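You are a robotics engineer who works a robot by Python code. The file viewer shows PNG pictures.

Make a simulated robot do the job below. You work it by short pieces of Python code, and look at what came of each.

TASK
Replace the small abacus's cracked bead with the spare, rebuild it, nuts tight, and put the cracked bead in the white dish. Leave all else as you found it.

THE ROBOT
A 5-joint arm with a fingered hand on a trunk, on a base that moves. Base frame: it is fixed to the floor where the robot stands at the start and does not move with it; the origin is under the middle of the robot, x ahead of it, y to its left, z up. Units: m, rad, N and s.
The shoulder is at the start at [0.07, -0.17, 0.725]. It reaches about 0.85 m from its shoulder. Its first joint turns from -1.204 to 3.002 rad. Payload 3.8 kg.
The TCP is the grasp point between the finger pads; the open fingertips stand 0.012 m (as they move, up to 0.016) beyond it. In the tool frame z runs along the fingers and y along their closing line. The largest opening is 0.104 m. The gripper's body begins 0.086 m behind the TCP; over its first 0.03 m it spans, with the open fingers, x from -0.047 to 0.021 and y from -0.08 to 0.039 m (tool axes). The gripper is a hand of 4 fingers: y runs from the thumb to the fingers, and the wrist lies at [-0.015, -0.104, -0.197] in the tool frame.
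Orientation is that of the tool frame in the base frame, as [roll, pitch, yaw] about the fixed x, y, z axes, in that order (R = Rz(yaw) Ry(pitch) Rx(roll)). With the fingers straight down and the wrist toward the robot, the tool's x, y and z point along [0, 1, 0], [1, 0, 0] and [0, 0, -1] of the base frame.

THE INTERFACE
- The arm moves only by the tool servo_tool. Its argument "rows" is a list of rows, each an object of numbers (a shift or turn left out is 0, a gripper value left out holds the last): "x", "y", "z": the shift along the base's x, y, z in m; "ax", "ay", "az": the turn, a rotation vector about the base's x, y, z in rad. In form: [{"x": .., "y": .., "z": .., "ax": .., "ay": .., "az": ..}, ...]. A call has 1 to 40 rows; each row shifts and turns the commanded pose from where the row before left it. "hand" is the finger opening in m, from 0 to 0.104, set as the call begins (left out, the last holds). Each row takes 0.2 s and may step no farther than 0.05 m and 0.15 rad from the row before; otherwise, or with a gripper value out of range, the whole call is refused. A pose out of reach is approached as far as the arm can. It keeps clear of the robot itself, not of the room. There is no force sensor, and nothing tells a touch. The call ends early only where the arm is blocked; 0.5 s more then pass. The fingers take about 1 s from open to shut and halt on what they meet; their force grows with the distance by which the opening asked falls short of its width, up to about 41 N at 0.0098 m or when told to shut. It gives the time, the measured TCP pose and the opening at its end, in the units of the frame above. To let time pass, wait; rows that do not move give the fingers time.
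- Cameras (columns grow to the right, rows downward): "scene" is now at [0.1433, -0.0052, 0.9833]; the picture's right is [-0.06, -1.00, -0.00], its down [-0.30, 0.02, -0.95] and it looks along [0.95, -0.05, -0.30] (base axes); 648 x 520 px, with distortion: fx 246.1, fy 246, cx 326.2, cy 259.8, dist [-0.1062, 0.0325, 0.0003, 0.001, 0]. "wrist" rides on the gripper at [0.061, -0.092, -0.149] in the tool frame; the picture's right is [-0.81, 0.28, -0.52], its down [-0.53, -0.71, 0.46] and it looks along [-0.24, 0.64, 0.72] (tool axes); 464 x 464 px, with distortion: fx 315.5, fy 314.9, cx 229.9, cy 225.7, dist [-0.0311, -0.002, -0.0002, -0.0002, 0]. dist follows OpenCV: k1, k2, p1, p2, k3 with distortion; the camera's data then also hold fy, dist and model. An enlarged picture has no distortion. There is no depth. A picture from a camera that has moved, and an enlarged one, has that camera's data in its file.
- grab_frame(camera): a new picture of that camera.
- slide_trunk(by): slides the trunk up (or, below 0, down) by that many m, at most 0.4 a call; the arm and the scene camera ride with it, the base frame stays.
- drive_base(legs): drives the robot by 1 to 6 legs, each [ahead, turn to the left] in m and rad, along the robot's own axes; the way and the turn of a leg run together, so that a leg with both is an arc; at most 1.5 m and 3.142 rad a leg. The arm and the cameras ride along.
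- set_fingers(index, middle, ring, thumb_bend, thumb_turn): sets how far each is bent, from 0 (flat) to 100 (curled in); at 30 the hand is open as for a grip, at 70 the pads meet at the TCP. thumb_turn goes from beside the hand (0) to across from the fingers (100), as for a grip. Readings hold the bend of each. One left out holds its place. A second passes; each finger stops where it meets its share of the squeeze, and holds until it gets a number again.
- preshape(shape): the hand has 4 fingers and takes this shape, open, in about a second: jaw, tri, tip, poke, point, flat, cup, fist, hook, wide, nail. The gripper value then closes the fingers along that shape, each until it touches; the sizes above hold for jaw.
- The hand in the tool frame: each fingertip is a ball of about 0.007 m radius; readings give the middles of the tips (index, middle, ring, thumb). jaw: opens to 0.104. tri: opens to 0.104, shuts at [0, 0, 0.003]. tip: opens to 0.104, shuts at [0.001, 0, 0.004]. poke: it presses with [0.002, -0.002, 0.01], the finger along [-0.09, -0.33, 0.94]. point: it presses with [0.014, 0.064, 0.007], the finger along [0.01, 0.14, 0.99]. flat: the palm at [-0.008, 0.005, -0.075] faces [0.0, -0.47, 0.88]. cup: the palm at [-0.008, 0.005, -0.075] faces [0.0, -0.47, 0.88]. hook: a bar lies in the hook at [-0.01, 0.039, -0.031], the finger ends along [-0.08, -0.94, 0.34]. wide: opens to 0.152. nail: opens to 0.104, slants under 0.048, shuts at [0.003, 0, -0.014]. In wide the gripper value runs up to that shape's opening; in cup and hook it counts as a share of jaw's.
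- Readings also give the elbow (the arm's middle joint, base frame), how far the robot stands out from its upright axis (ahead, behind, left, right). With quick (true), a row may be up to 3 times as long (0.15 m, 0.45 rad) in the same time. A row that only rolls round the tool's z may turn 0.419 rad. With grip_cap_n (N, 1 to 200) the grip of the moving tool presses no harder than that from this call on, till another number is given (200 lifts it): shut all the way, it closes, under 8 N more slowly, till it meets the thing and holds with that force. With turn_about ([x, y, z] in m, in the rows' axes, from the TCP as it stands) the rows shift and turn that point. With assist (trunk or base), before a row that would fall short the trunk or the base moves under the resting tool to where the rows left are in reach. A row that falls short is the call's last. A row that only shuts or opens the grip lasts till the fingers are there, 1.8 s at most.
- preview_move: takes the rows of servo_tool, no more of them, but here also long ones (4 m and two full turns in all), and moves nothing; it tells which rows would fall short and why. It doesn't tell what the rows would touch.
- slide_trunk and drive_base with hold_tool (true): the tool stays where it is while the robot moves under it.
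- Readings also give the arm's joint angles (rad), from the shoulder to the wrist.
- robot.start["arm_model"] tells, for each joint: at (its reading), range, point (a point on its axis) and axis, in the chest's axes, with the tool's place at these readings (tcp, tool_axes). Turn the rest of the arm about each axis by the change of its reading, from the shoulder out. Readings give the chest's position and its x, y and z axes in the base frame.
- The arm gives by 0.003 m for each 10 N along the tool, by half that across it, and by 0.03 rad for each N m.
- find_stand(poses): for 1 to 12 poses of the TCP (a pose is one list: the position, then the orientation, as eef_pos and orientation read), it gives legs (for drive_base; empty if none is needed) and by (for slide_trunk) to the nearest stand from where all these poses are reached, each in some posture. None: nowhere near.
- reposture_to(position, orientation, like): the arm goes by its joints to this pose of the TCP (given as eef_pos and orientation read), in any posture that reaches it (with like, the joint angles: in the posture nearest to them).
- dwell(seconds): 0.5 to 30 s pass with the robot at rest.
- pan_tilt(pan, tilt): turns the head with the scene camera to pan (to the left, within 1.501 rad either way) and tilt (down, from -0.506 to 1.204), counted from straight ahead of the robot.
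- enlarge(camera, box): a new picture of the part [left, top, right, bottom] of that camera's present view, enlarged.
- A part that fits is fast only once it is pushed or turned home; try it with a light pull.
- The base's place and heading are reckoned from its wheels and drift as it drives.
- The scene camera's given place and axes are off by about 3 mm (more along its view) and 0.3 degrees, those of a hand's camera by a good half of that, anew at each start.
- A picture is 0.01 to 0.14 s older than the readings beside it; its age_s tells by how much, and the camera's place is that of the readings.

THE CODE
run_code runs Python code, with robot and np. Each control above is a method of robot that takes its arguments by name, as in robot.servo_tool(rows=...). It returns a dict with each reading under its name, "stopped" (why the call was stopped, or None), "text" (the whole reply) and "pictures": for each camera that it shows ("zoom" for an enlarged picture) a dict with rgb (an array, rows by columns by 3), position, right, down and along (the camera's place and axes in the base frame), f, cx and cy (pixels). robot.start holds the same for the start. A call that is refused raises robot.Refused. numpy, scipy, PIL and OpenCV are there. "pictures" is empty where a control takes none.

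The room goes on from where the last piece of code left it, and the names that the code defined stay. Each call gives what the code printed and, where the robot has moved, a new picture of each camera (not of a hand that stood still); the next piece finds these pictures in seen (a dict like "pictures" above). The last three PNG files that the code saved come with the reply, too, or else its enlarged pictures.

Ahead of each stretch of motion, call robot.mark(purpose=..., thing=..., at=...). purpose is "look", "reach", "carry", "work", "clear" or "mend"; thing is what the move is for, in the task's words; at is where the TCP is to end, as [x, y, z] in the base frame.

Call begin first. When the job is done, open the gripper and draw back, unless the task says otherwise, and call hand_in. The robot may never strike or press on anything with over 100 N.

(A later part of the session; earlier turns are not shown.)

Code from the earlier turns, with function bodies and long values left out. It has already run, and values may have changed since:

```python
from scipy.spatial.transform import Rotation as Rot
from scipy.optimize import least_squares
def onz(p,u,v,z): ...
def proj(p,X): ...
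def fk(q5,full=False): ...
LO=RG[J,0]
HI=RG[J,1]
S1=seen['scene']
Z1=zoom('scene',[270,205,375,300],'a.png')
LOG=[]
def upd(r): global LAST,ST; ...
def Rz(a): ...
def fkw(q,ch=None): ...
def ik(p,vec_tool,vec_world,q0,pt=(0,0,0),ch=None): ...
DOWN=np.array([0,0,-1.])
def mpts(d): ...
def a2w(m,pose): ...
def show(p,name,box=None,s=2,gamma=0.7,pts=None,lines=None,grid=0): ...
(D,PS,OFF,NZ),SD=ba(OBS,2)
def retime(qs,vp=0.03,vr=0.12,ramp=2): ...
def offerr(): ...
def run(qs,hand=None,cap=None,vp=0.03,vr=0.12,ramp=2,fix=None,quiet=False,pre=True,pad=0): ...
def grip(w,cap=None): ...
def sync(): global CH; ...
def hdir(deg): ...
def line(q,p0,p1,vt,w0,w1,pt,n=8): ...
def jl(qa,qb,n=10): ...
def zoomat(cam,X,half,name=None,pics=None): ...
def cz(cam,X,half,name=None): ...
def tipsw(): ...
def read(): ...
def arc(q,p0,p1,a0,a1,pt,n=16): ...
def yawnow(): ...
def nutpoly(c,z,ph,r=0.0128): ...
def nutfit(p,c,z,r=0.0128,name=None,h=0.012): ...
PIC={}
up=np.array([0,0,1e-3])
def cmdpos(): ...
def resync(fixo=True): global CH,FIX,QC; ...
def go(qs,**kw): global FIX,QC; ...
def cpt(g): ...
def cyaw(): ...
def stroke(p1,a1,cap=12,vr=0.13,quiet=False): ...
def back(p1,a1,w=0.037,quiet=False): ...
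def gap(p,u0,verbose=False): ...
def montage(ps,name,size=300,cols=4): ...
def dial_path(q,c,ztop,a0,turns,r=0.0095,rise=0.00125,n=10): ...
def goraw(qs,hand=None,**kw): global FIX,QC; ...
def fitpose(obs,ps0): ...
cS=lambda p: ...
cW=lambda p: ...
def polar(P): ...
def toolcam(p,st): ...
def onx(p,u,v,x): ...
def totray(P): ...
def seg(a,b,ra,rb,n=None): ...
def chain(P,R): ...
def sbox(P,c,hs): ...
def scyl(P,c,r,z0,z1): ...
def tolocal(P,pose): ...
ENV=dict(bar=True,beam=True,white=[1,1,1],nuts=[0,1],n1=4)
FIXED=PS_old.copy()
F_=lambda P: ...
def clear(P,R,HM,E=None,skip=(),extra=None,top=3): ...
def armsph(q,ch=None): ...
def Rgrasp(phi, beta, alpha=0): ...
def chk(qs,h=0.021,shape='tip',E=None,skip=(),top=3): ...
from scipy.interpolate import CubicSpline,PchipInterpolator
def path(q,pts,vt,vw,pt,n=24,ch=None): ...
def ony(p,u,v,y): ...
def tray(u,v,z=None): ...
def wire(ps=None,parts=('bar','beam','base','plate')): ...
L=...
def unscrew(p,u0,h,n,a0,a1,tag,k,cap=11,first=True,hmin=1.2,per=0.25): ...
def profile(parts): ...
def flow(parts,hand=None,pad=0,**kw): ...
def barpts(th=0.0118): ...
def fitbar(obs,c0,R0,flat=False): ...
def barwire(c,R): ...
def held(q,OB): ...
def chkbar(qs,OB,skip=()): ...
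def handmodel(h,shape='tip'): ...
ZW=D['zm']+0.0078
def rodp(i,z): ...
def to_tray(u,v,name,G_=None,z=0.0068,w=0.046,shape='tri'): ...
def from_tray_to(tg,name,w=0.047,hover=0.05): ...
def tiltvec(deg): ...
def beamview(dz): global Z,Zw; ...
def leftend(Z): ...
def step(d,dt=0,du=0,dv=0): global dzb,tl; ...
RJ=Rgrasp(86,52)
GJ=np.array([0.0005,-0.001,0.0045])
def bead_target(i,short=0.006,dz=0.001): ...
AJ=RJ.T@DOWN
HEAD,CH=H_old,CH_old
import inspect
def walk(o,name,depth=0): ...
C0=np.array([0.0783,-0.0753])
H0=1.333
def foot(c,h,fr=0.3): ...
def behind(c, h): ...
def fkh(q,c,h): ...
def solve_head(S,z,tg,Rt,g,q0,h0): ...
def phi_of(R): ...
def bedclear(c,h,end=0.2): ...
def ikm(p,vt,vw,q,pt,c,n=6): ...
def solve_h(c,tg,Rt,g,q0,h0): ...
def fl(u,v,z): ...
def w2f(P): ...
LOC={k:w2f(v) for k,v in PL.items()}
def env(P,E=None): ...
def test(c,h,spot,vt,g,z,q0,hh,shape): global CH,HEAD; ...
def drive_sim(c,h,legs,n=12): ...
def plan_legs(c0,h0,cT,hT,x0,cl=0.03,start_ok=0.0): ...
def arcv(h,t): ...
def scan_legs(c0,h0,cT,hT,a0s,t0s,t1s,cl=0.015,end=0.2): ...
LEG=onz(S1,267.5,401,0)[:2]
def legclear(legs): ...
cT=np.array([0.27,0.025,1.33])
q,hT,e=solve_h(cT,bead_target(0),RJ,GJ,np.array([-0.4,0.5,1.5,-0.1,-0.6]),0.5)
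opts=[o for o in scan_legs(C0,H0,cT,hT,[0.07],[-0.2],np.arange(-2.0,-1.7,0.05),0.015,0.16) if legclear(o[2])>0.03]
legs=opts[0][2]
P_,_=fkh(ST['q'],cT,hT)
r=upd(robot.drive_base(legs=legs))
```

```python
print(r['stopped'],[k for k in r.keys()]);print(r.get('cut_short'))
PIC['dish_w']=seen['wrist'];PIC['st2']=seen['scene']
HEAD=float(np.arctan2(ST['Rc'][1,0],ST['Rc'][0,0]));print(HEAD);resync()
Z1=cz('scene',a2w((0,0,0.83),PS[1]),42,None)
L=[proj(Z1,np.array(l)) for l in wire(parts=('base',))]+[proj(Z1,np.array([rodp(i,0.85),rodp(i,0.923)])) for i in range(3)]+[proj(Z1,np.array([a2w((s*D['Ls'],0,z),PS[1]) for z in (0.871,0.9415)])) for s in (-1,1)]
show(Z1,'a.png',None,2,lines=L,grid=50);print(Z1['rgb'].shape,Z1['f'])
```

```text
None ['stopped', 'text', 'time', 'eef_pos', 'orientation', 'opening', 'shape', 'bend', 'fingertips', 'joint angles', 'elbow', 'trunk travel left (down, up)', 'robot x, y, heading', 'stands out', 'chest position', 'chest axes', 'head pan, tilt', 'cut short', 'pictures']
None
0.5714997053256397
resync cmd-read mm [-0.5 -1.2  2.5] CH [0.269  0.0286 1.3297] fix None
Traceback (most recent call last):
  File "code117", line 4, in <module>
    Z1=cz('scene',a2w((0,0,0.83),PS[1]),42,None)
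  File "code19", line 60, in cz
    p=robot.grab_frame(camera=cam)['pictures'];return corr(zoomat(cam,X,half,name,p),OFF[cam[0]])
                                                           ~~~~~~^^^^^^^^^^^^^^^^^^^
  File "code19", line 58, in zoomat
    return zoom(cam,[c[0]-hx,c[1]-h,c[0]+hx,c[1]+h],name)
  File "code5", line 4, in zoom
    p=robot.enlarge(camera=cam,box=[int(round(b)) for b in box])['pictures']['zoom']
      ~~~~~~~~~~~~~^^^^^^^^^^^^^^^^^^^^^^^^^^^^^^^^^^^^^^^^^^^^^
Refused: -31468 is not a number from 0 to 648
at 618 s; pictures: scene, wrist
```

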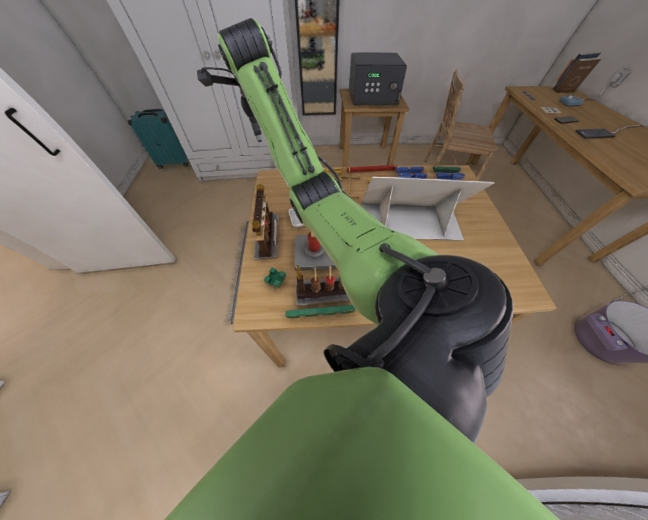

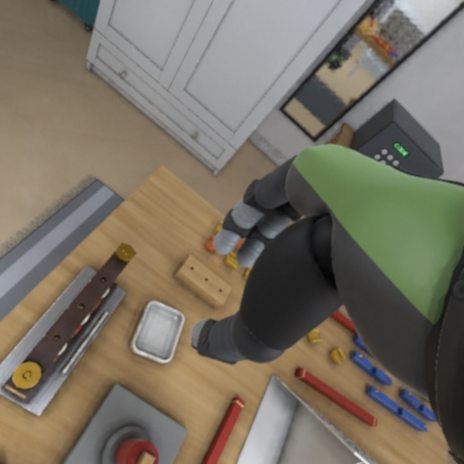

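```python
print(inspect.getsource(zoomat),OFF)
print('head from tool',Rot.from_matrix(ST['R']@fk(ST['q'])[:3,:3].T).as_rotvec())
print([ (round(np.arctan2(l['Rc'][1,0],l['Rc'][0,0]),4),Rot.from_matrix(l['R']@fk(l['q'])[:3,:3].T).as_rotvec().round(4).tolist()) for l in LOG[-12:]])
Z1=cz('scene',a2w((0,0,0.83),PS[1]),0.14,None)
def skel(ps=None):
    ps=PS[1] if ps is None else ps
    return [np.array(l) for l in wire(ps,parts=('base',))]+[np.array([a2w(((i-1)*D['Lr'],0,z),ps) for z in (0.85,0.923)]) for i in range(3)]+[np.array([a2w((s*D['Ls'],0,z),ps) for z in (0.871,0.9415)]) for s in (-1,1)]
show(Z1,'a.png',None,2,lines=[proj(Z1,l) for l in skel()],grid=50);print(Z1['rgb'].shape,Z1['f'])
```

```text
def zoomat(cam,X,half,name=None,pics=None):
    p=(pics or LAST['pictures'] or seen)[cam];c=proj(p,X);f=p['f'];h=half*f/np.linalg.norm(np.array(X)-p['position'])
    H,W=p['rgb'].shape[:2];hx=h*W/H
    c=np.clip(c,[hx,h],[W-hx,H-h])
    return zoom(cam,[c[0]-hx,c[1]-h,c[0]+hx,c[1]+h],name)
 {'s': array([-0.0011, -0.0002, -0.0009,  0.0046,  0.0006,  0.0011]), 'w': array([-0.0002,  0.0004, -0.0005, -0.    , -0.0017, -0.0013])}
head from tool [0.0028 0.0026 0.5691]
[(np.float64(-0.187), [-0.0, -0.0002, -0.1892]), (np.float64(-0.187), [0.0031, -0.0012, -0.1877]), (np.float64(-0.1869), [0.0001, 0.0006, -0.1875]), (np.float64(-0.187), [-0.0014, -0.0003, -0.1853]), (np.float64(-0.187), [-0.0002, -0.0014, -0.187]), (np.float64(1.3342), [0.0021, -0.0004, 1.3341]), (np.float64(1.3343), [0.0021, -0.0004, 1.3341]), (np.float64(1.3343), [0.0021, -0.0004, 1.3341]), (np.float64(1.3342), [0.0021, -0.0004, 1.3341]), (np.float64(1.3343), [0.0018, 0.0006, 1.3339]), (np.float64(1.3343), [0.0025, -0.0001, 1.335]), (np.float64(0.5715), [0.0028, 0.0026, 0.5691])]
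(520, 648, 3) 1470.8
at 618 s; pictures: a.png
```

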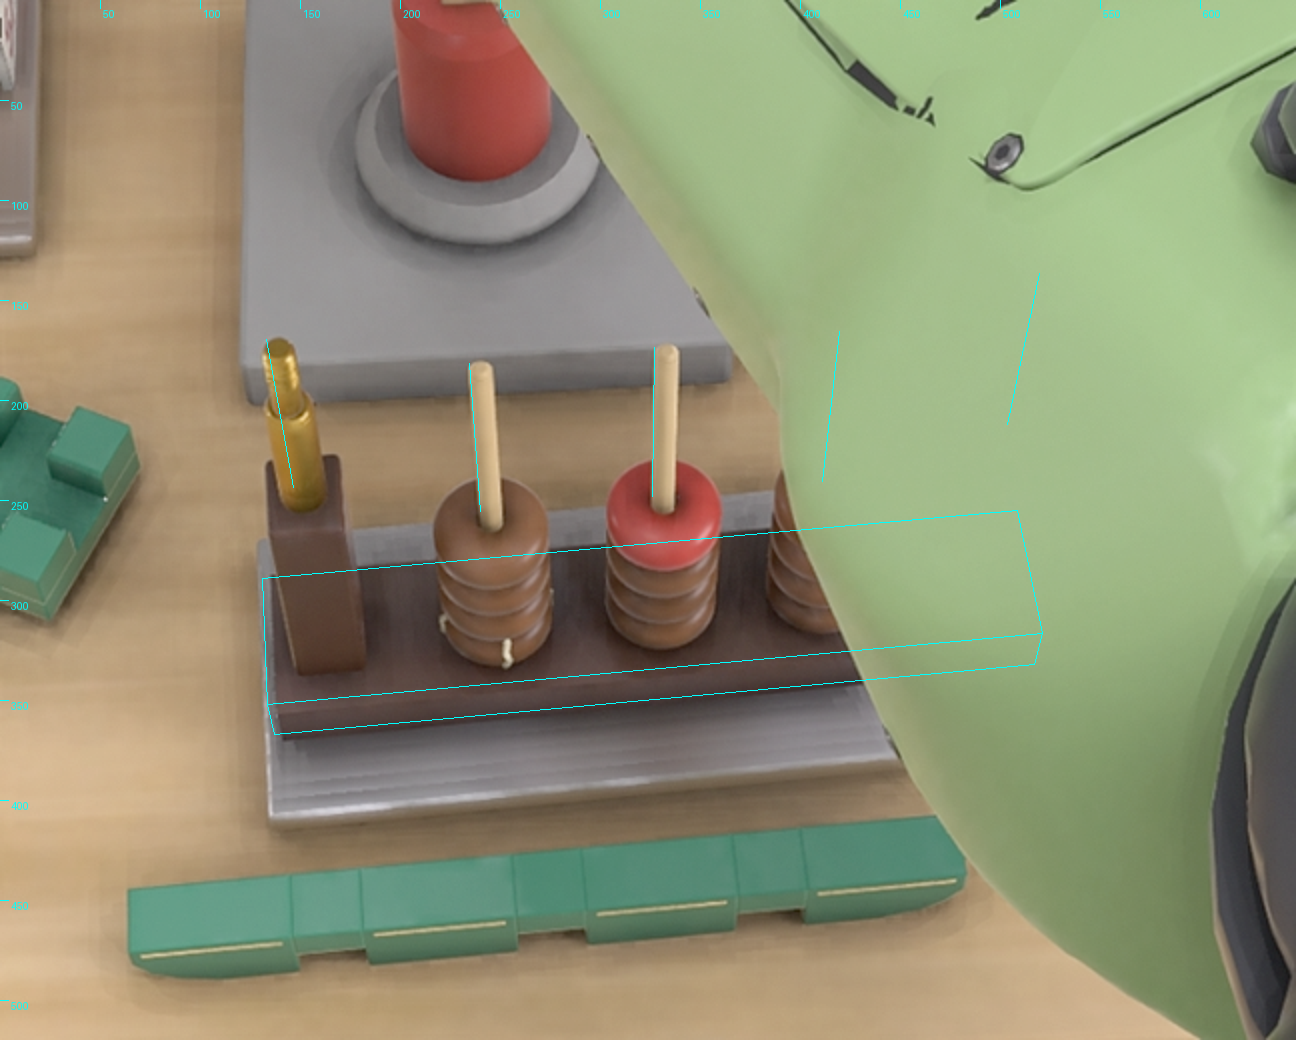

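```python
_mp0=mpts
def mpts(d):
    M=_mp0(d)
    for i in range(3): M[f'T{i+1}']=((i-1)*d['Lr'],0,0.922);M[f'S{i+1}']=((i-1)*d['Lr'],0,0.849)
    M['SL']=(-d['Ls'],0,0.9412);M['SR']=(d['Ls'],0,0.9412);return M
def setpose(ps):
    # move the table-fixed frame rigidly with the re-measured abacus
    global FIXED
    ps=np.array(ps,float);old=np.array(PS[1],float);da=ps[2]-old[2]
    FIXED=np.r_[ps[:2]+Rz(da)[:2,:2]@(np.array(FIXED[:2])-old[:2]),FIXED[2]+da];PS[1]=ps
PS1_st1=np.array(PS[1]).copy();FIXED_st1=np.array(FIXED).copy();print(PS1_st1)
h2=lambda d:{k:(np.array(v,float)+.5)/2-.5 for k,v in d.items()}
ob=h2(dict(SL=(279,347),T1=(481,368),T2=(667,351),S1=(491,522),S2=(663,505),PFL=(270,815)))
ps,res=fitpose([(Z1,ob,1)],PS[1]);print(ps,res)
setpose(ps);HEAD=0.5705;resync()
RJ=Rgrasp(86,52)
for i in (3,2,1,0):
    q,e=ikm(bead_target(i),AJ,DOWN,np.array([-0.44,0.3,1.8,-0.3,-0.8]),GJ,CH);ENV['n1']=i
    print(i,q.round(2),round(phi_of(fkw(q)[1]),1),chk([q],0.022,'tip',top=4))
ENV['n1']=4
```

```text
[ 0.7577 -0.0661 -0.1502]
[ 0.7559 -0.0686 -0.1369] [-0.2  0.3  0.   0.9 -0.1  0.7  0.3 -0.8  0.  -0.8 -0.1 -0.2]
resync cmd-read mm [-0.5 -1.2  2.5] CH [0.269  0.0293 1.3297] fix None
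3 [-0.57  0.47  1.99 -0.36 -0.67] 88.8 [(1.4, 'thumb', 'stack2', 0), (2.1, 'index', 'postL', 0), (5.1, 'thumb', 'stack1', 0), (8.9, 'curl', 'rod1', 0)]
2 [-0.55  0.44  1.94 -0.32 -0.71] 88.1 [(1.2, 'thumb', 'stack2', 0), (1.8, 'index', 'postL', 0), (5.1, 'thumb', 'stack1', 0), (8.9, 'curl', 'rod1', 0)]
1 [-0.54  0.4   1.88 -0.28 -0.73] 87.4 [(1.5, 'thumb', 'stack2', 0), (1.6, 'index', 'postL', 0), (5.2, 'thumb', 'stack1', 0), (8.8, 'curl', 'rod1', 0)]
0 [-0.52  0.37  1.82 -0.24 -0.76] 86.9 [(1.0, 'index', 'base', 0), (1.4, 'index', 'postL', 0), (1.7, 'thumb', 'stack2', 0), (8.8, 'curl', 'rod1', 0)]
at 618 s; pictures: scene, wrist
```

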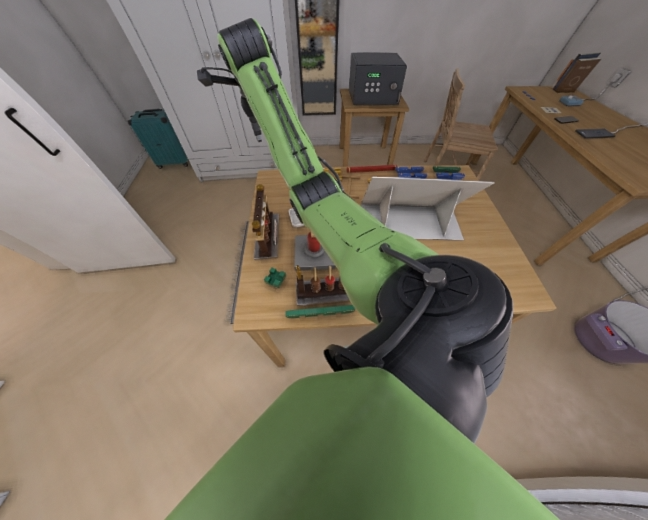

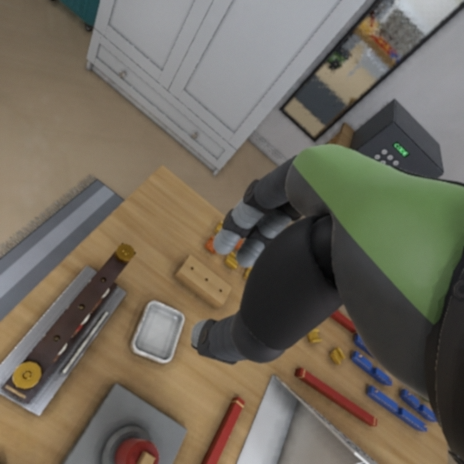

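```python
def hdv():
    hd=Rgrasp(86,52)[:,2].copy();hd[2]=0;return hd/np.linalg.norm(hd)
QB=np.array([-0.55,0.44,1.94,-0.32,-0.71])
def qJ(p,q0=None,A=None):
    q,e=ik(np.array(p),AJ if A is None else A,DOWN,QB if q0 is None else q0,GJ);assert e<1e-4,(e,q);return q
pre=bead_target(3)-hdv()*0.03
qpre=qJ(pre);qpre0=qJ(pre-hdv()*0.04+[0,0,0.04]);print(qpre,qpre0,phi_of(fkw(qpre)[1]))
def jspline(wps,n=40):
    W=np.array(wps);d=np.r_[0,np.cumsum(np.sqrt(np.linalg.norm(np.diff(W,axis=0),axis=1)))];return list(PchipInterpolator(d,W,axis=0)(np.linspace(0,d[-1],n+1)[1:]))
qs=jspline([QC,qpre0,qpre],50)
print(chk(qs,0.022,'tip',top=5))
for q in qs[::5]:
    P,R=fkw(q);print(P.round(3),(CH+Rz(HEAD)@fk(q,True)[1][2]).round(3),R[:,2].round(2))
```

```text
[-0.634   0.4262  2.0377 -0.3362 -0.7386] [-0.7579  0.4569  2.23   -0.393  -0.7543] 90.35753969145378
[(-12.3, 'curl', 'postL', 21), (-10.9, 'thumb', 'rod1', 19), (16.7, 'thumb', 'stack1', 49), (21.4, 'thumb', 'stack2', 49), (24.5, 'thumb', 'rod2', 22)]
[1.016 0.049 1.188] [ 0.724 -0.044  1.181] [ 0.03 -0.06 -1.  ]
[0.991 0.031 1.058] [ 0.654 -0.094  1.083] [ 0.21 -0.28 -0.94]
[0.933 0.016 0.969] [ 0.571 -0.151  1.034] [ 0.39 -0.37 -0.85]
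[0.863 0.004 0.914] [ 0.493 -0.203  1.023] [ 0.54 -0.35 -0.77]
[ 0.796 -0.004  0.887] [ 0.431 -0.245  1.034] [ 0.65 -0.27 -0.71]
[ 0.742 -0.009  0.878] [ 0.386 -0.275  1.055] [ 0.71 -0.19 -0.68]
[ 0.704 -0.01   0.879] [ 0.358 -0.293  1.075] [ 0.75 -0.12 -0.65]
[ 0.686 -0.009  0.883] [ 0.344 -0.302  1.087] [ 0.78 -0.06 -0.63]
[ 0.687 -0.006  0.885] [ 0.343 -0.302  1.087] [ 0.79 -0.04 -0.61]
[ 0.7   -0.011  0.866] [ 0.348 -0.293  1.078] [ 0.79 -0.07 -0.61]
at 618 s; pictures: none, as the robot has not moved
```

```python
qpre0=qJ(pre-hdv()*0.028+[0,0,0.04])
best=None
for f in (0.45,0.6):
  for pz,px in ((1.06,0.82),(1.03,0.78),(1.08,0.86)):
    qm=QC*(1-f)+qpre0*f
    def ff(x): 
        P,R=fkw(x);return np.r_[(P-[px,0.01,pz])*30,(x-qm)*[1,1,0.3,1,1]]
    qv=least_squares(ff,qm,bounds=(LO+0.08,HI-0.08)).x
    qs=jspline([QC,qv,qpre0,qpre],50);c=chk(qs[:40],0.022,'tip',top=2);L=np.abs(np.diff(qs,axis=0)).sum()
    print(f,pz,px,qv.round(2),c,round(L,2))
    if c[0][0]>22 and (best is None or L<best[0]): best=(L,qs)
qs=best[1]
for q in qs[::5]+[qs[-1]]:
    P,R=fkw(q);print(P.round(3),q.round(2))
```

```text
0.45 1.06 0.82 [ 0.    0.52  2.43 -1.53 -0.16] [(-2.3, 'index', 'postL', 31), (12.8, 'thumb', 'rod1', 31)] 5.98
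0.45 1.03 0.78 [ 0.03  0.41  2.43 -1.75 -0.15] [(3.0, 'index', 'postL', 27), (21.3, 'thumb', 'rod1', 29)] 5.95
0.45 1.08 0.86 [ 0.04  0.58  2.37 -1.41 -0.16] [(-8.4, 'index', 'postL', 32), (4.3, 'thumb', 'rod1', 32)] 5.98
0.6 1.06 0.82 [-0.21  0.67  2.43 -1.13 -0.33] [(9.0, 'index', 'postL', 32), (20.1, 'thumb', 'rod1', 34)] 6.22
0.6 1.03 0.78 [-0.03  0.42  2.43 -1.62 -0.3 ] [(-1.3, 'index', 'postL', 28), (16.7, 'thumb', 'rod1', 29)] 5.93
0.6 1.08 0.86 [-0.1   0.68  2.38 -1.16 -0.33] [(-0.7, 'index', 'postL', 33), (10.6, 'thumb', 'rod1', 34)] 6.15
Traceback (most recent call last):
  File "code122", line 12, in <module>
    qs=best[1]
       ~~~~^^^
TypeError: 'NoneType' object is not subscriptable
at 618 s; pictures: none, as the robot has not moved
```

```python
import time
def clr(qs,h=0.022,shape='tip',skip=(),extraT=None):
    HM=handmodel(h,shape);S0_=np.vstack(list(HM.values()));
    if extraT is not None: S0_=np.vstack([S0_,extraT])
    allS=[]
    for q in qs:
        P,R=fkw(q);allS.append(np.vstack([np.c_[P+S0_[:,:3]@R.T,S0_[:,3]],armsph(q)]))
    A=np.array(allS);n,m,_=A.shape;o=env(A.reshape(-1,4)[:,:3])
    d=np.min([v for k,v in o.items() if k not in skip],axis=0).reshape(n,m)-A[:,:,3];return d.min(1)
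def optvia(qa,tail,v0,want=0.04,n=28,**kw):
    dend=clr([tail[0]],**kw)[0];dst=clr([qa],**kw)[0]
    def f(x):
        qs=np.array(jspline([qa]+list(x.reshape(-1,5))+list(tail),n));c=clr(qs,**kw)
        tg=np.minimum(want,np.minimum(dend*0.9+0.05*np.linalg.norm(qs-tail[0],axis=1),dst*0.9+0.05*np.linalg.norm(qs-qa,axis=1)));i=np.linalg.norm(qs-tail[0],axis=1).argmin();tg[i:]=-1
        W=np.array([qa]+list(x.reshape(-1,5))+[tail[0]])
        return np.r_[np.maximum(tg-c,0)*150,np.diff(W,axis=0).ravel()*0.5]
    x0=np.ravel(v0);k=len(x0)//5;r=least_squares(f,np.clip(x0,np.tile(LO+0.09,k),np.tile(HI-0.09,k)),bounds=(np.tile(LO+0.08,k),np.tile(HI-0.08,k)),diff_step=1e-3,max_nfev=25)
    return jspline([qa]+list(r.x.reshape(-1,5))+list(tail),50),r.x.reshape(-1,5)
t0=time.time()
qs,V=optvia(QC,[qpre0,qpre],[[0.3,0.45,2.0,-1.2,-0.1],[-0.5,0.55,2.35,-0.55,-0.55]])
print(time.time()-t0,V.round(2),chk(qs,0.022,'tip',top=3))
c=clr(qs)
for i in list(range(0,50,4))+[49]:
    P,R=fkw(qs[i]);print(P.round(3),qs[i].round(2),round(c[i],3))
```

```text
12.075037956237793 [[ 0.55  0.63  1.78 -0.87 -0.27]
 [-0.65  0.64  2.35 -0.33 -0.48]] [(16.7, 'thumb', 'stack1', 49), (21.4, 'thumb', 'stack2', 49), (22.4, 'index', 'postL', 49)]
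[1.029 0.044 1.226] [ 1.05  0.43  1.44 -1.83  0.28] 0.211
[1.071 0.015 1.248] [ 0.97  0.5   1.51 -1.55  0.11] 0.201
[ 1.091 -0.003  1.261] [ 0.86  0.56  1.59 -1.29 -0.05] 0.171
[ 1.091 -0.003  1.259] [ 0.71  0.61  1.68 -1.06 -0.17] 0.144
[1.072 0.015 1.24 ] [ 0.55  0.63  1.78 -0.88 -0.27] 0.124
[1.022 0.041 1.181] [ 0.31  0.63  1.91 -0.71 -0.32] 0.122
[0.93  0.061 1.095] [-0.03  0.64  2.08 -0.55 -0.37] 0.096
[0.821 0.063 1.029] [-0.36  0.64  2.24 -0.42 -0.4 ] 0.08
[0.741 0.053 0.994] [-0.6   0.64  2.34 -0.34 -0.45] 0.041
[0.717 0.035 0.965] [-0.69  0.62  2.34 -0.34 -0.54] 0.039
[0.702 0.004 0.91 ] [-0.73  0.53  2.26 -0.39 -0.68] 0.046
[ 0.696 -0.015  0.871] [-0.73  0.47  2.17 -0.39 -0.73] 0.047
[ 0.716 -0.016  0.85 ] [-0.66  0.43  2.07 -0.35 -0.74] 0.025
[ 0.724 -0.015  0.846] [-0.63  0.43  2.04 -0.34 -0.74] 0.017
at 618 s; pictures: none, as the robot has not moved
```

```python
robot.mark(purpose='reach',thing='top brown bead on the left rod',at=[float(v) for v in fkw(qpre)[0]])
r=upd(robot.preshape(shape='tip'));resync()
qs=jspline([QC]+list(V)+[qpre0,qpre],50);print(chk(qs,0.024,'tip',top=2))
flow([(qs[:40],0.038),(qs[40:],0.02)],hand=0.031,grip_cap_n=5)
print(LAST['opening'],LAST['fingertips'],ST['c'],ST['q']-QC)
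def look(X,hs=0.06,hw=0.05,names=('a.png','b.png'),s=1.6,extra=(),grid=50):
    global ZS,ZW
    ZS=cz('scene',X,hs,None);ZW=cz('wrist',X,hw,None)
    T=tipsw()
    for Z,n in zip((ZS,ZW),names):
        show(Z,n,None,s if Z is ZS else s*1.2,lines=[proj(Z,l) for l in list(skel())+list(extra)],pts=proj(Z,np.array([T[0],T[3]])),grid=grid)
look(bead_target(3)+[-0.01,0,0.02],0.09,0.07)
```

```text
resync cmd-read mm [-0.2 -0.8  2.5] CH [0.2695 0.0301 1.3309] fix None
[(16.9, 'thumb', 'stack1', 49), (20.5, 'thumb', 'stack2', 49)]
t 625.5 n 31 stop None p [ 0.7234 -0.0145  0.847 ] err [-0.9 -0.8 -0.7] bend [58.0, 93.0, 95.0, 57.0, 100.0] tip [-0.0001, 0.0229, 0.0036]
0.0338 [[-0.0001, 0.0229, 0.0036], [-0.0083, -0.0032, -0.0474], [-0.025, -0.0073, -0.0552], [0.0002, -0.023, 0.0024]] [0.2693 0.0282 1.3291] [-0.001   0.0028  0.0063 -0.0078  0.0056]
at 626 s; pictures: scene, wrist, a.png, b.png
```

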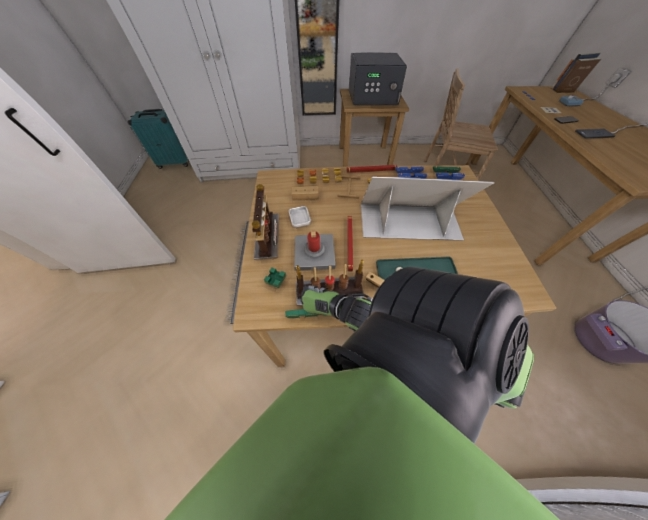

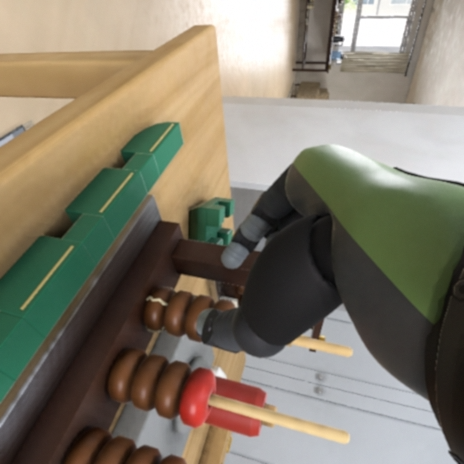

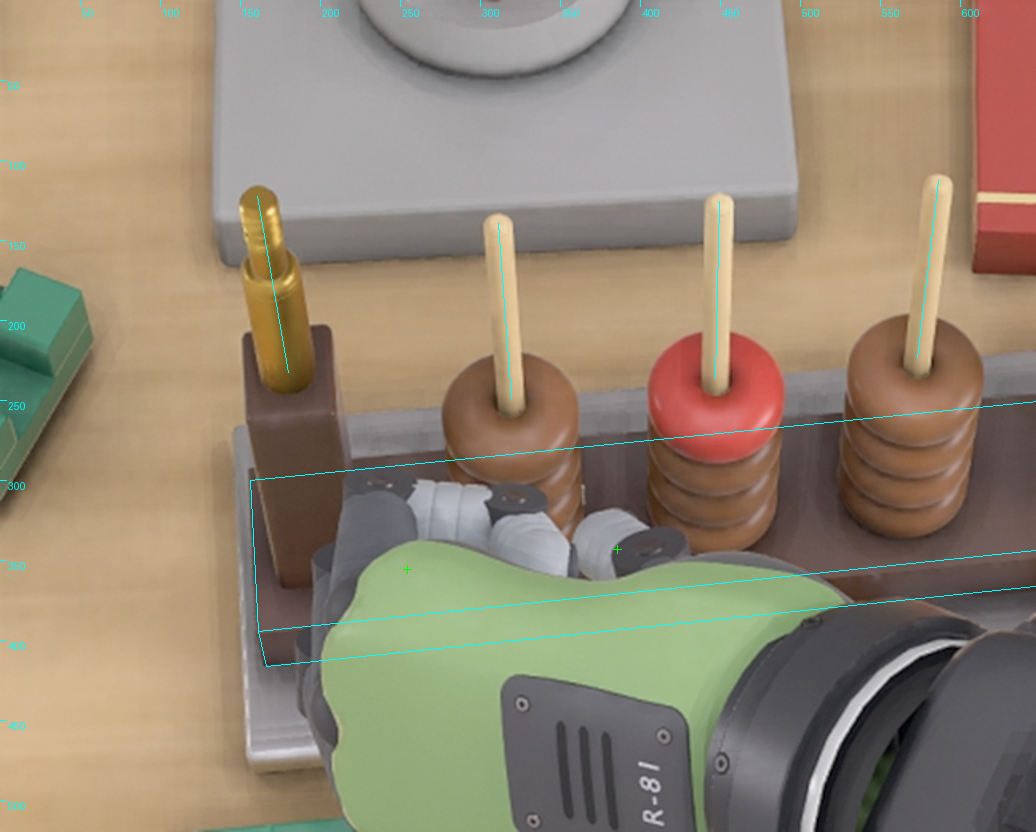

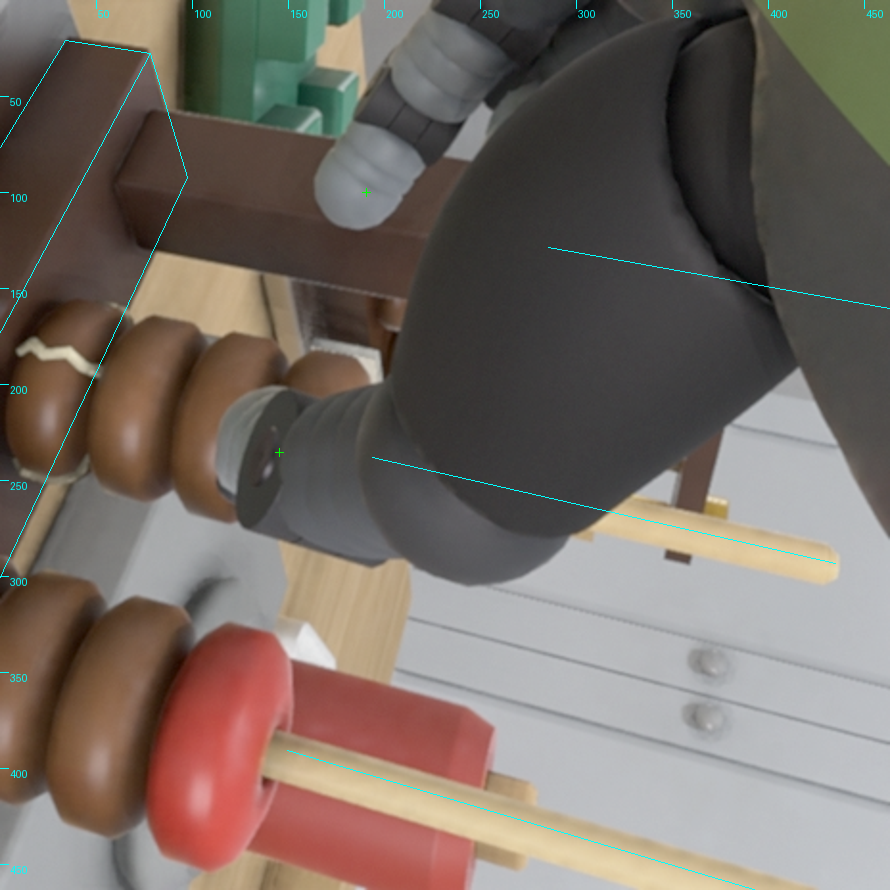

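```python
def ring(c,r=0.0155,n=40): a=np.linspace(0,2*np.pi,n);return np.array(c)+np.c_[r*np.cos(a),r*np.sin(a),0*a]
def rings(): return [ring(rodp(j,0.788+0.0155*(i+.5))) for j in range(3) for i in range(4 if j else ENV['n1'])]
Z=cz('wrist',rodp(0,0.82)*0.6+rodp(1,0.82)*0.4,0.05)
show(Z,'a.png',None,2.2,lines=[proj(Z,l) for l in rings()+skel()],grid=50)
ob=dict(SL=(257,196),T1=(498,222),T2=(719,202),T3=(938,182))
ob={k:(np.array(v)+.5)/1.6-.5 for k,v in ob.items()}
print(fitpose([(ZS,ob,1)],PS[1]),PS[1])
```

```text
(array([ 0.7564, -0.0686, -0.1382]), array([ 0. , -0.2,  0.1,  0.3, -0. ,  0.1, -0.1, -0.1])) [ 0.7559 -0.0686 -0.1369]
at 626 s; pictures: a.png
```

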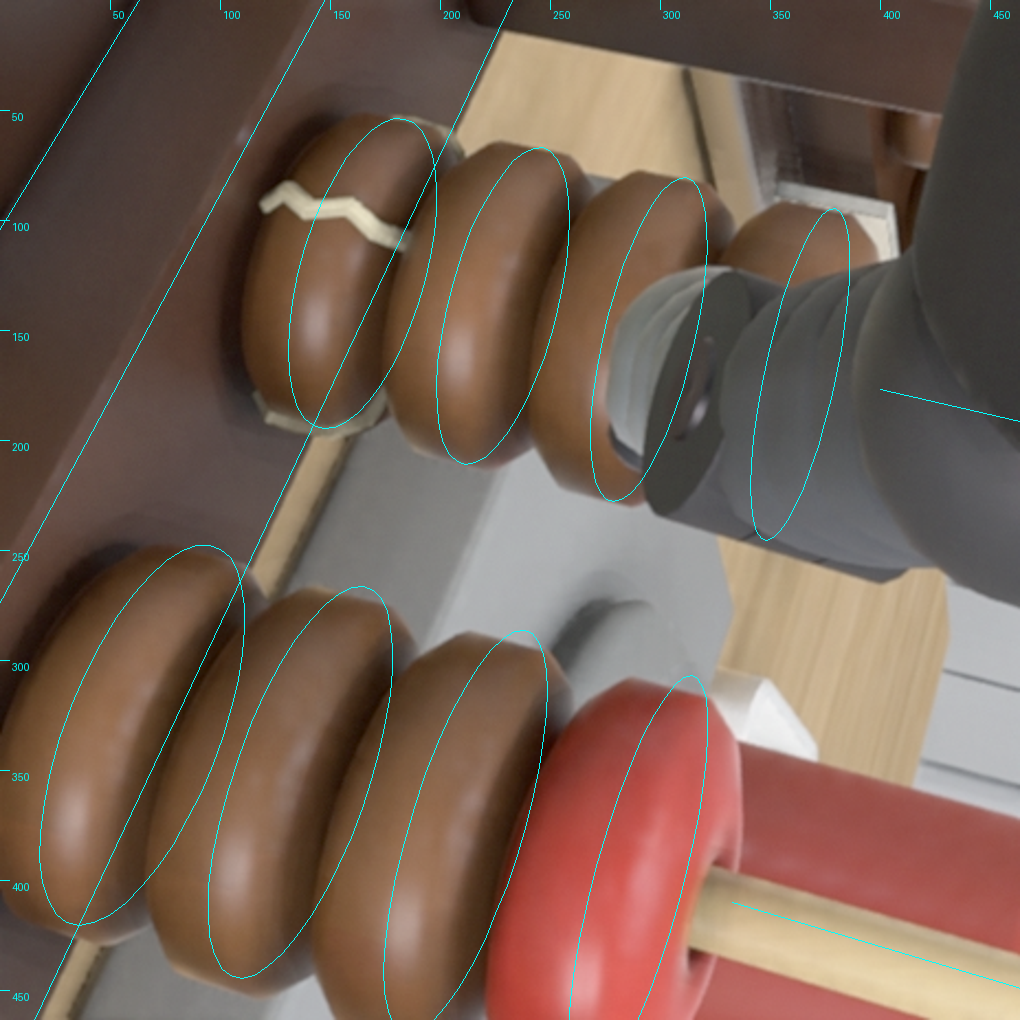

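```python
setpose((0.7562,-0.0686,-0.1378));DEL=np.array([0.0006,0.0006,0.0])
def zb_(i): return 0.795+0.0151*i
def bt(i,short=0.006,dz=0.0): return rodp(0,zb_(i)+dz)+DEL-hdv()*short
def rings(): return [ring(rodp(j,zb_(i)-0.0007)) for j in range(3) for i in range(4 if j else ENV['n1'])]
tg=bt(3);qs=line(QC,cpt(GJ),tg,AJ,DOWN,DOWN,GJ,8);print(chk(qs,0.023,'tip',top=3),phi_of(fkw(qs[-1])[1]))
robot.mark(purpose='reach',thing='top brown bead on the left rod',at=[float(v) for v in fkw(qs[-1])[0]])
flow([(qs,0.006)])
look(tg+[0,0,0.005],0.06,0.05,extra=rings())
```

```text
[(-1.4, 'thumb', 'stack1', 7), (0.5, 'index', 'postL', 7), (0.7, 'thumb', 'stack2', 7)] 88.57574054821625
t 627.2 n 6 stop None p [ 0.7524 -0.0217  0.8425] err [-1.8 -1.8 -1. ] bend [58.0, 93.0, 95.0, 57.0, 100.0] tip [0.001, 0.0223, 0.0039]
at 627 s; pictures: scene, wrist, a.png, b.png
```

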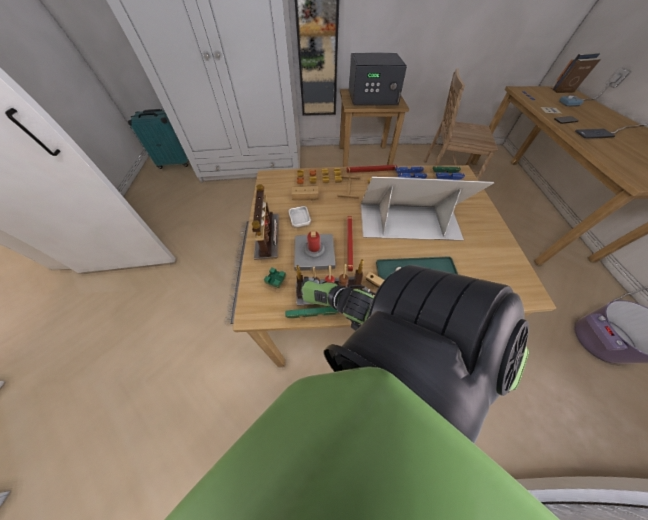

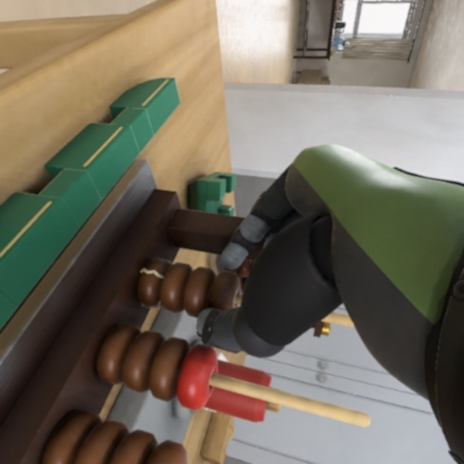

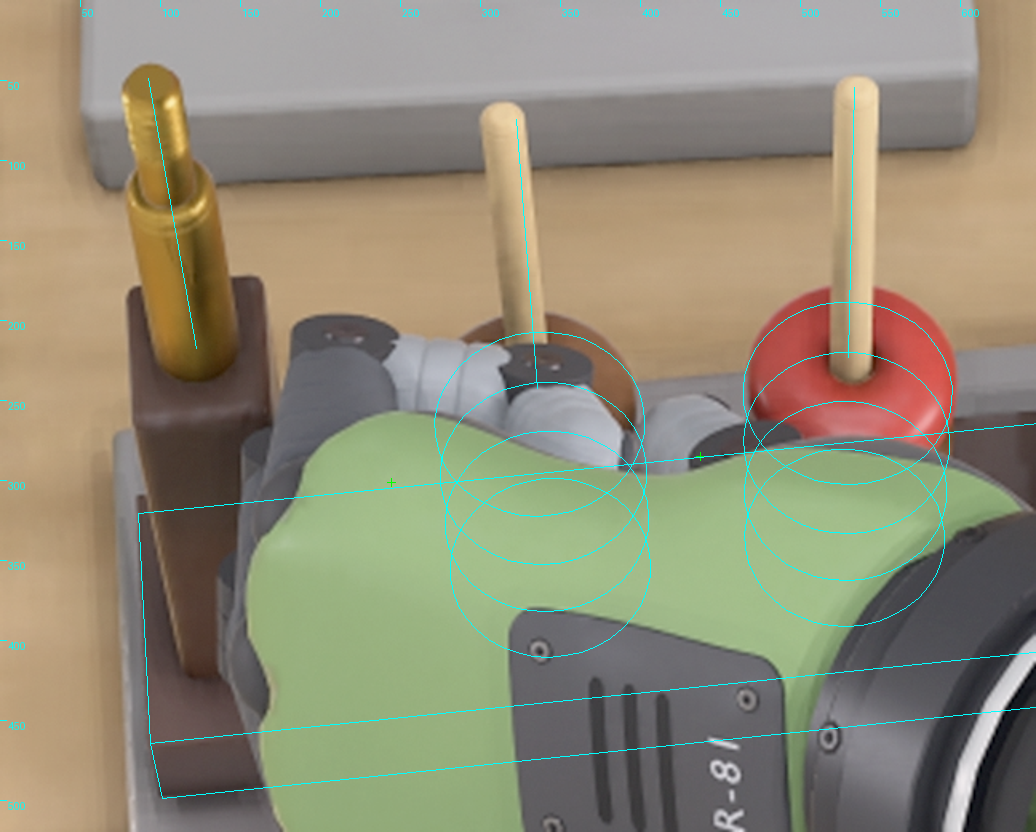

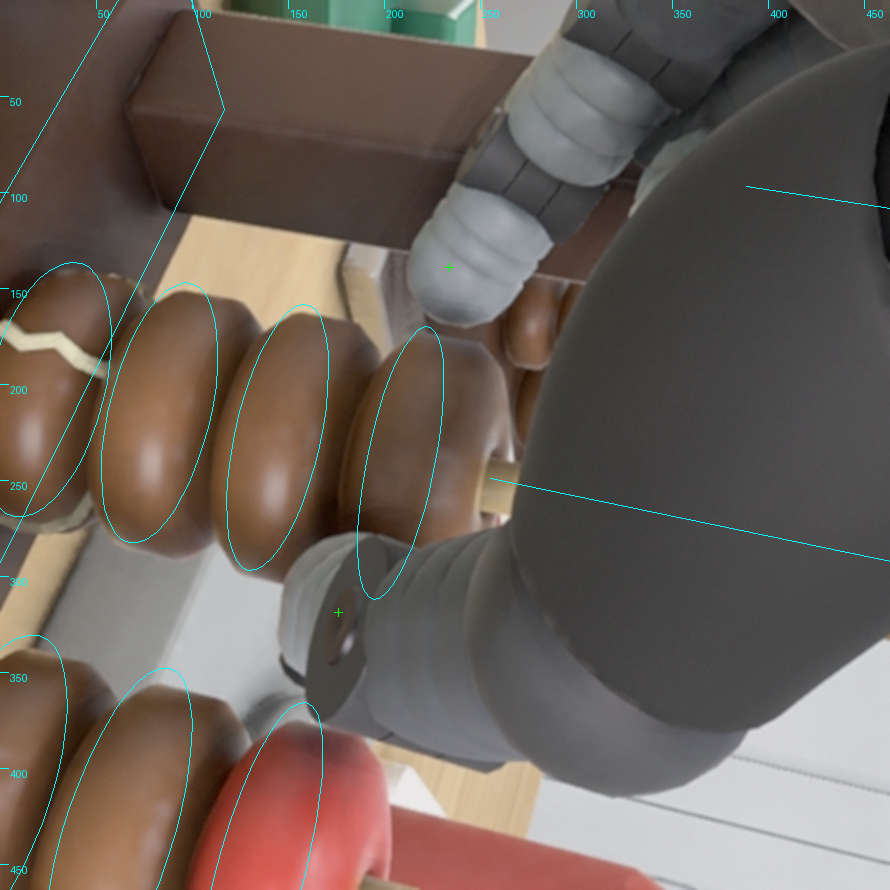

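```python
robot.mark(purpose='carry',thing='top brown bead',at=[float(v) for v in fkw(QC)[0]+[0,0,0.02]])
grip(0,4)
p0=cpt(GJ);qs=line(QC,p0,p0+20*up,AJ,DOWN,DOWN,GJ,4)
flow([(qs,0.005)]);print(LAST['opening'],LAST['fingertips'],phi_of(ST['R']))
ENV['n1']=3
look(p0+[0,0,0.02],0.07,0.055,extra=rings()+[ring(cpt(GJ)+hdv()*0.006)])
```

```text
t 628.3 grip 0 stop None p [ 0.7536 -0.0217  0.8436] op 0.0222 bend [61.0, 96.0, 98.0, 60.0, 100.0] tips [0.0002, 0.0167, 0.0042] [0.0007, -0.0219, 0.0029]
t 629.8 n 5 stop None p [ 0.7538 -0.0203  0.8626] err [-0.4 -0.3 -0.9] bend [62.0, 98.0, 100.0, 60.0, 100.0] tip [0.0002, 0.0167, 0.0042]
0.0214 [[0.0002, 0.0167, 0.0042], [-0.0082, -0.0028, -0.0552], [-0.0246, -0.0065, -0.0617], [0.0015, -0.0209, 0.0032]] 89.42853385084129
at 630 s; pictures: scene, wrist, a.png, b.png
```

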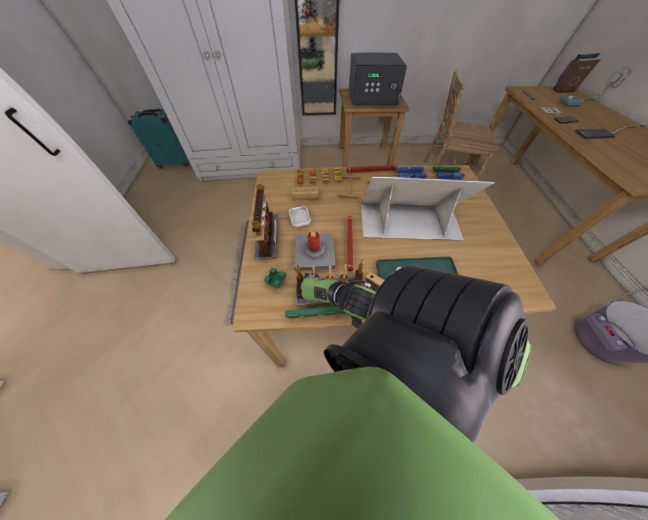

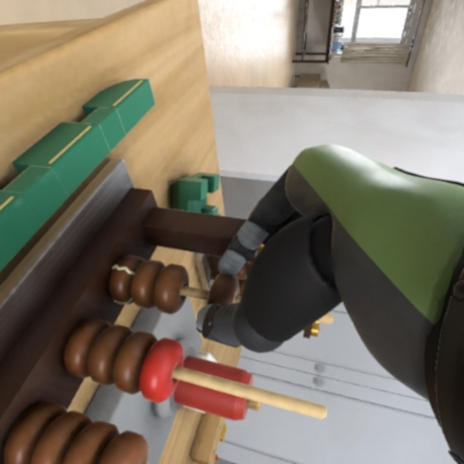

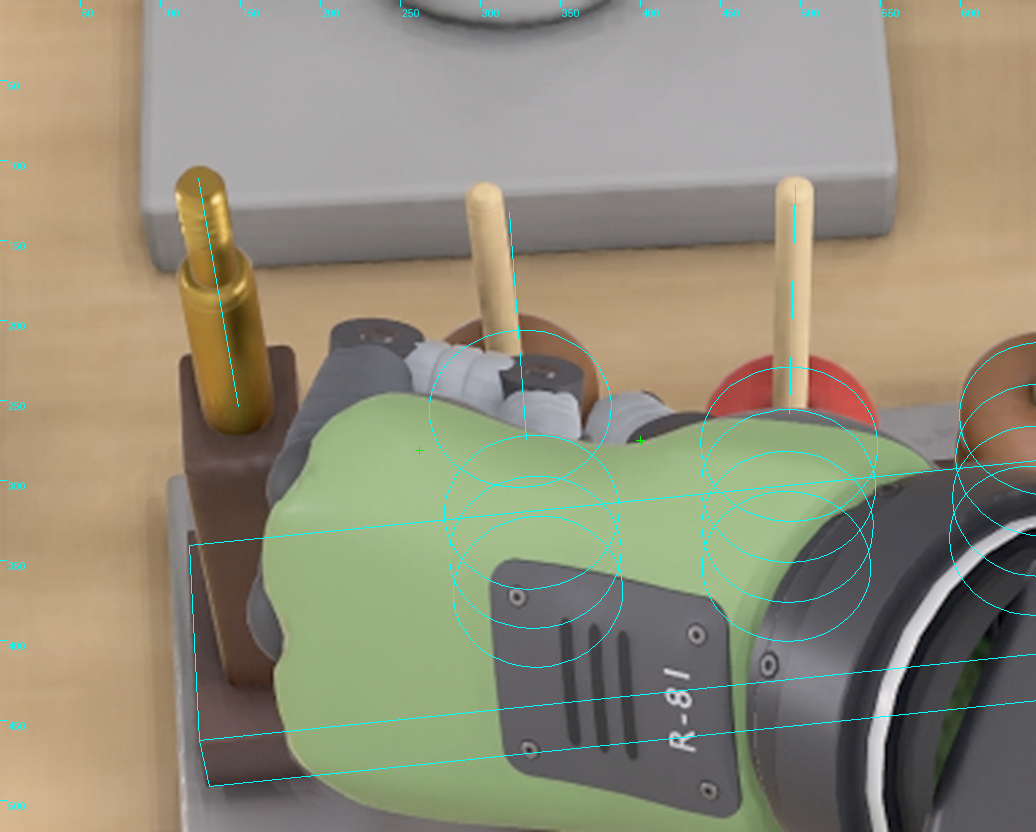

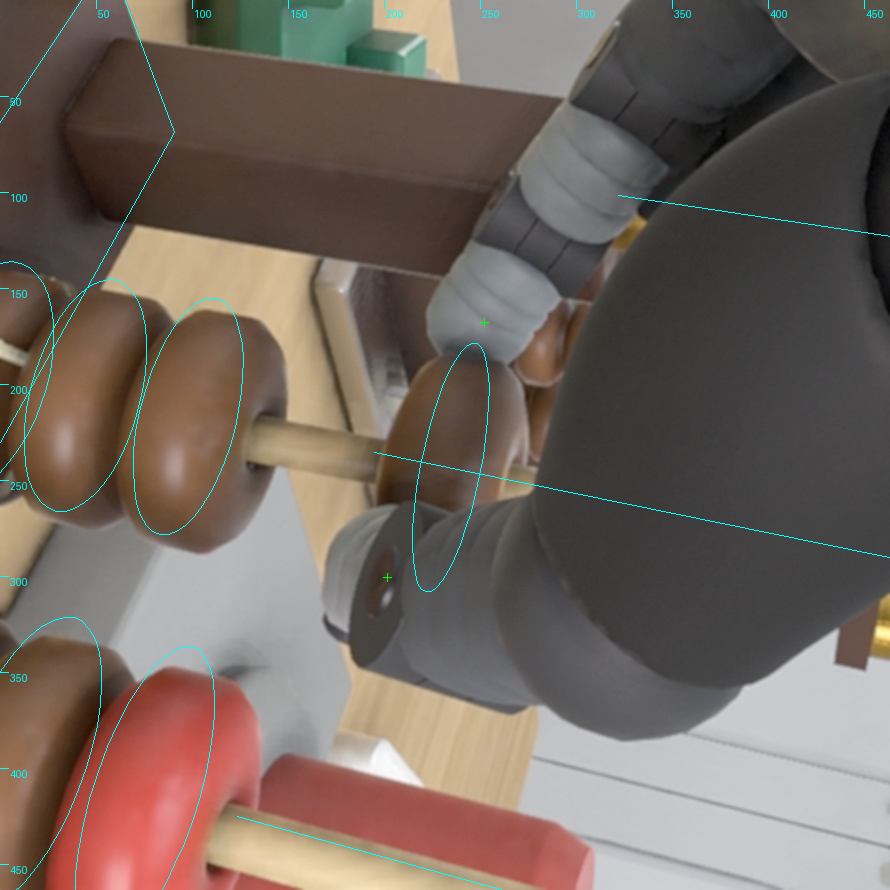

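```python
Zs=cz('scene',rodp(0,0.91),0.05);Zw=cz('wrist',rodp(0,0.92)*0.6+rodp(1,0.92)*0.4,0.04)
show(Zs,'a.png',None,1.6,lines=[proj(Zs,l) for l in skel()],grid=50);show(Zw,'b.png',None,2,lines=[proj(Zw,l) for l in skel()],grid=50)
```

```text
at 630 s; pictures: a.png, b.png
```

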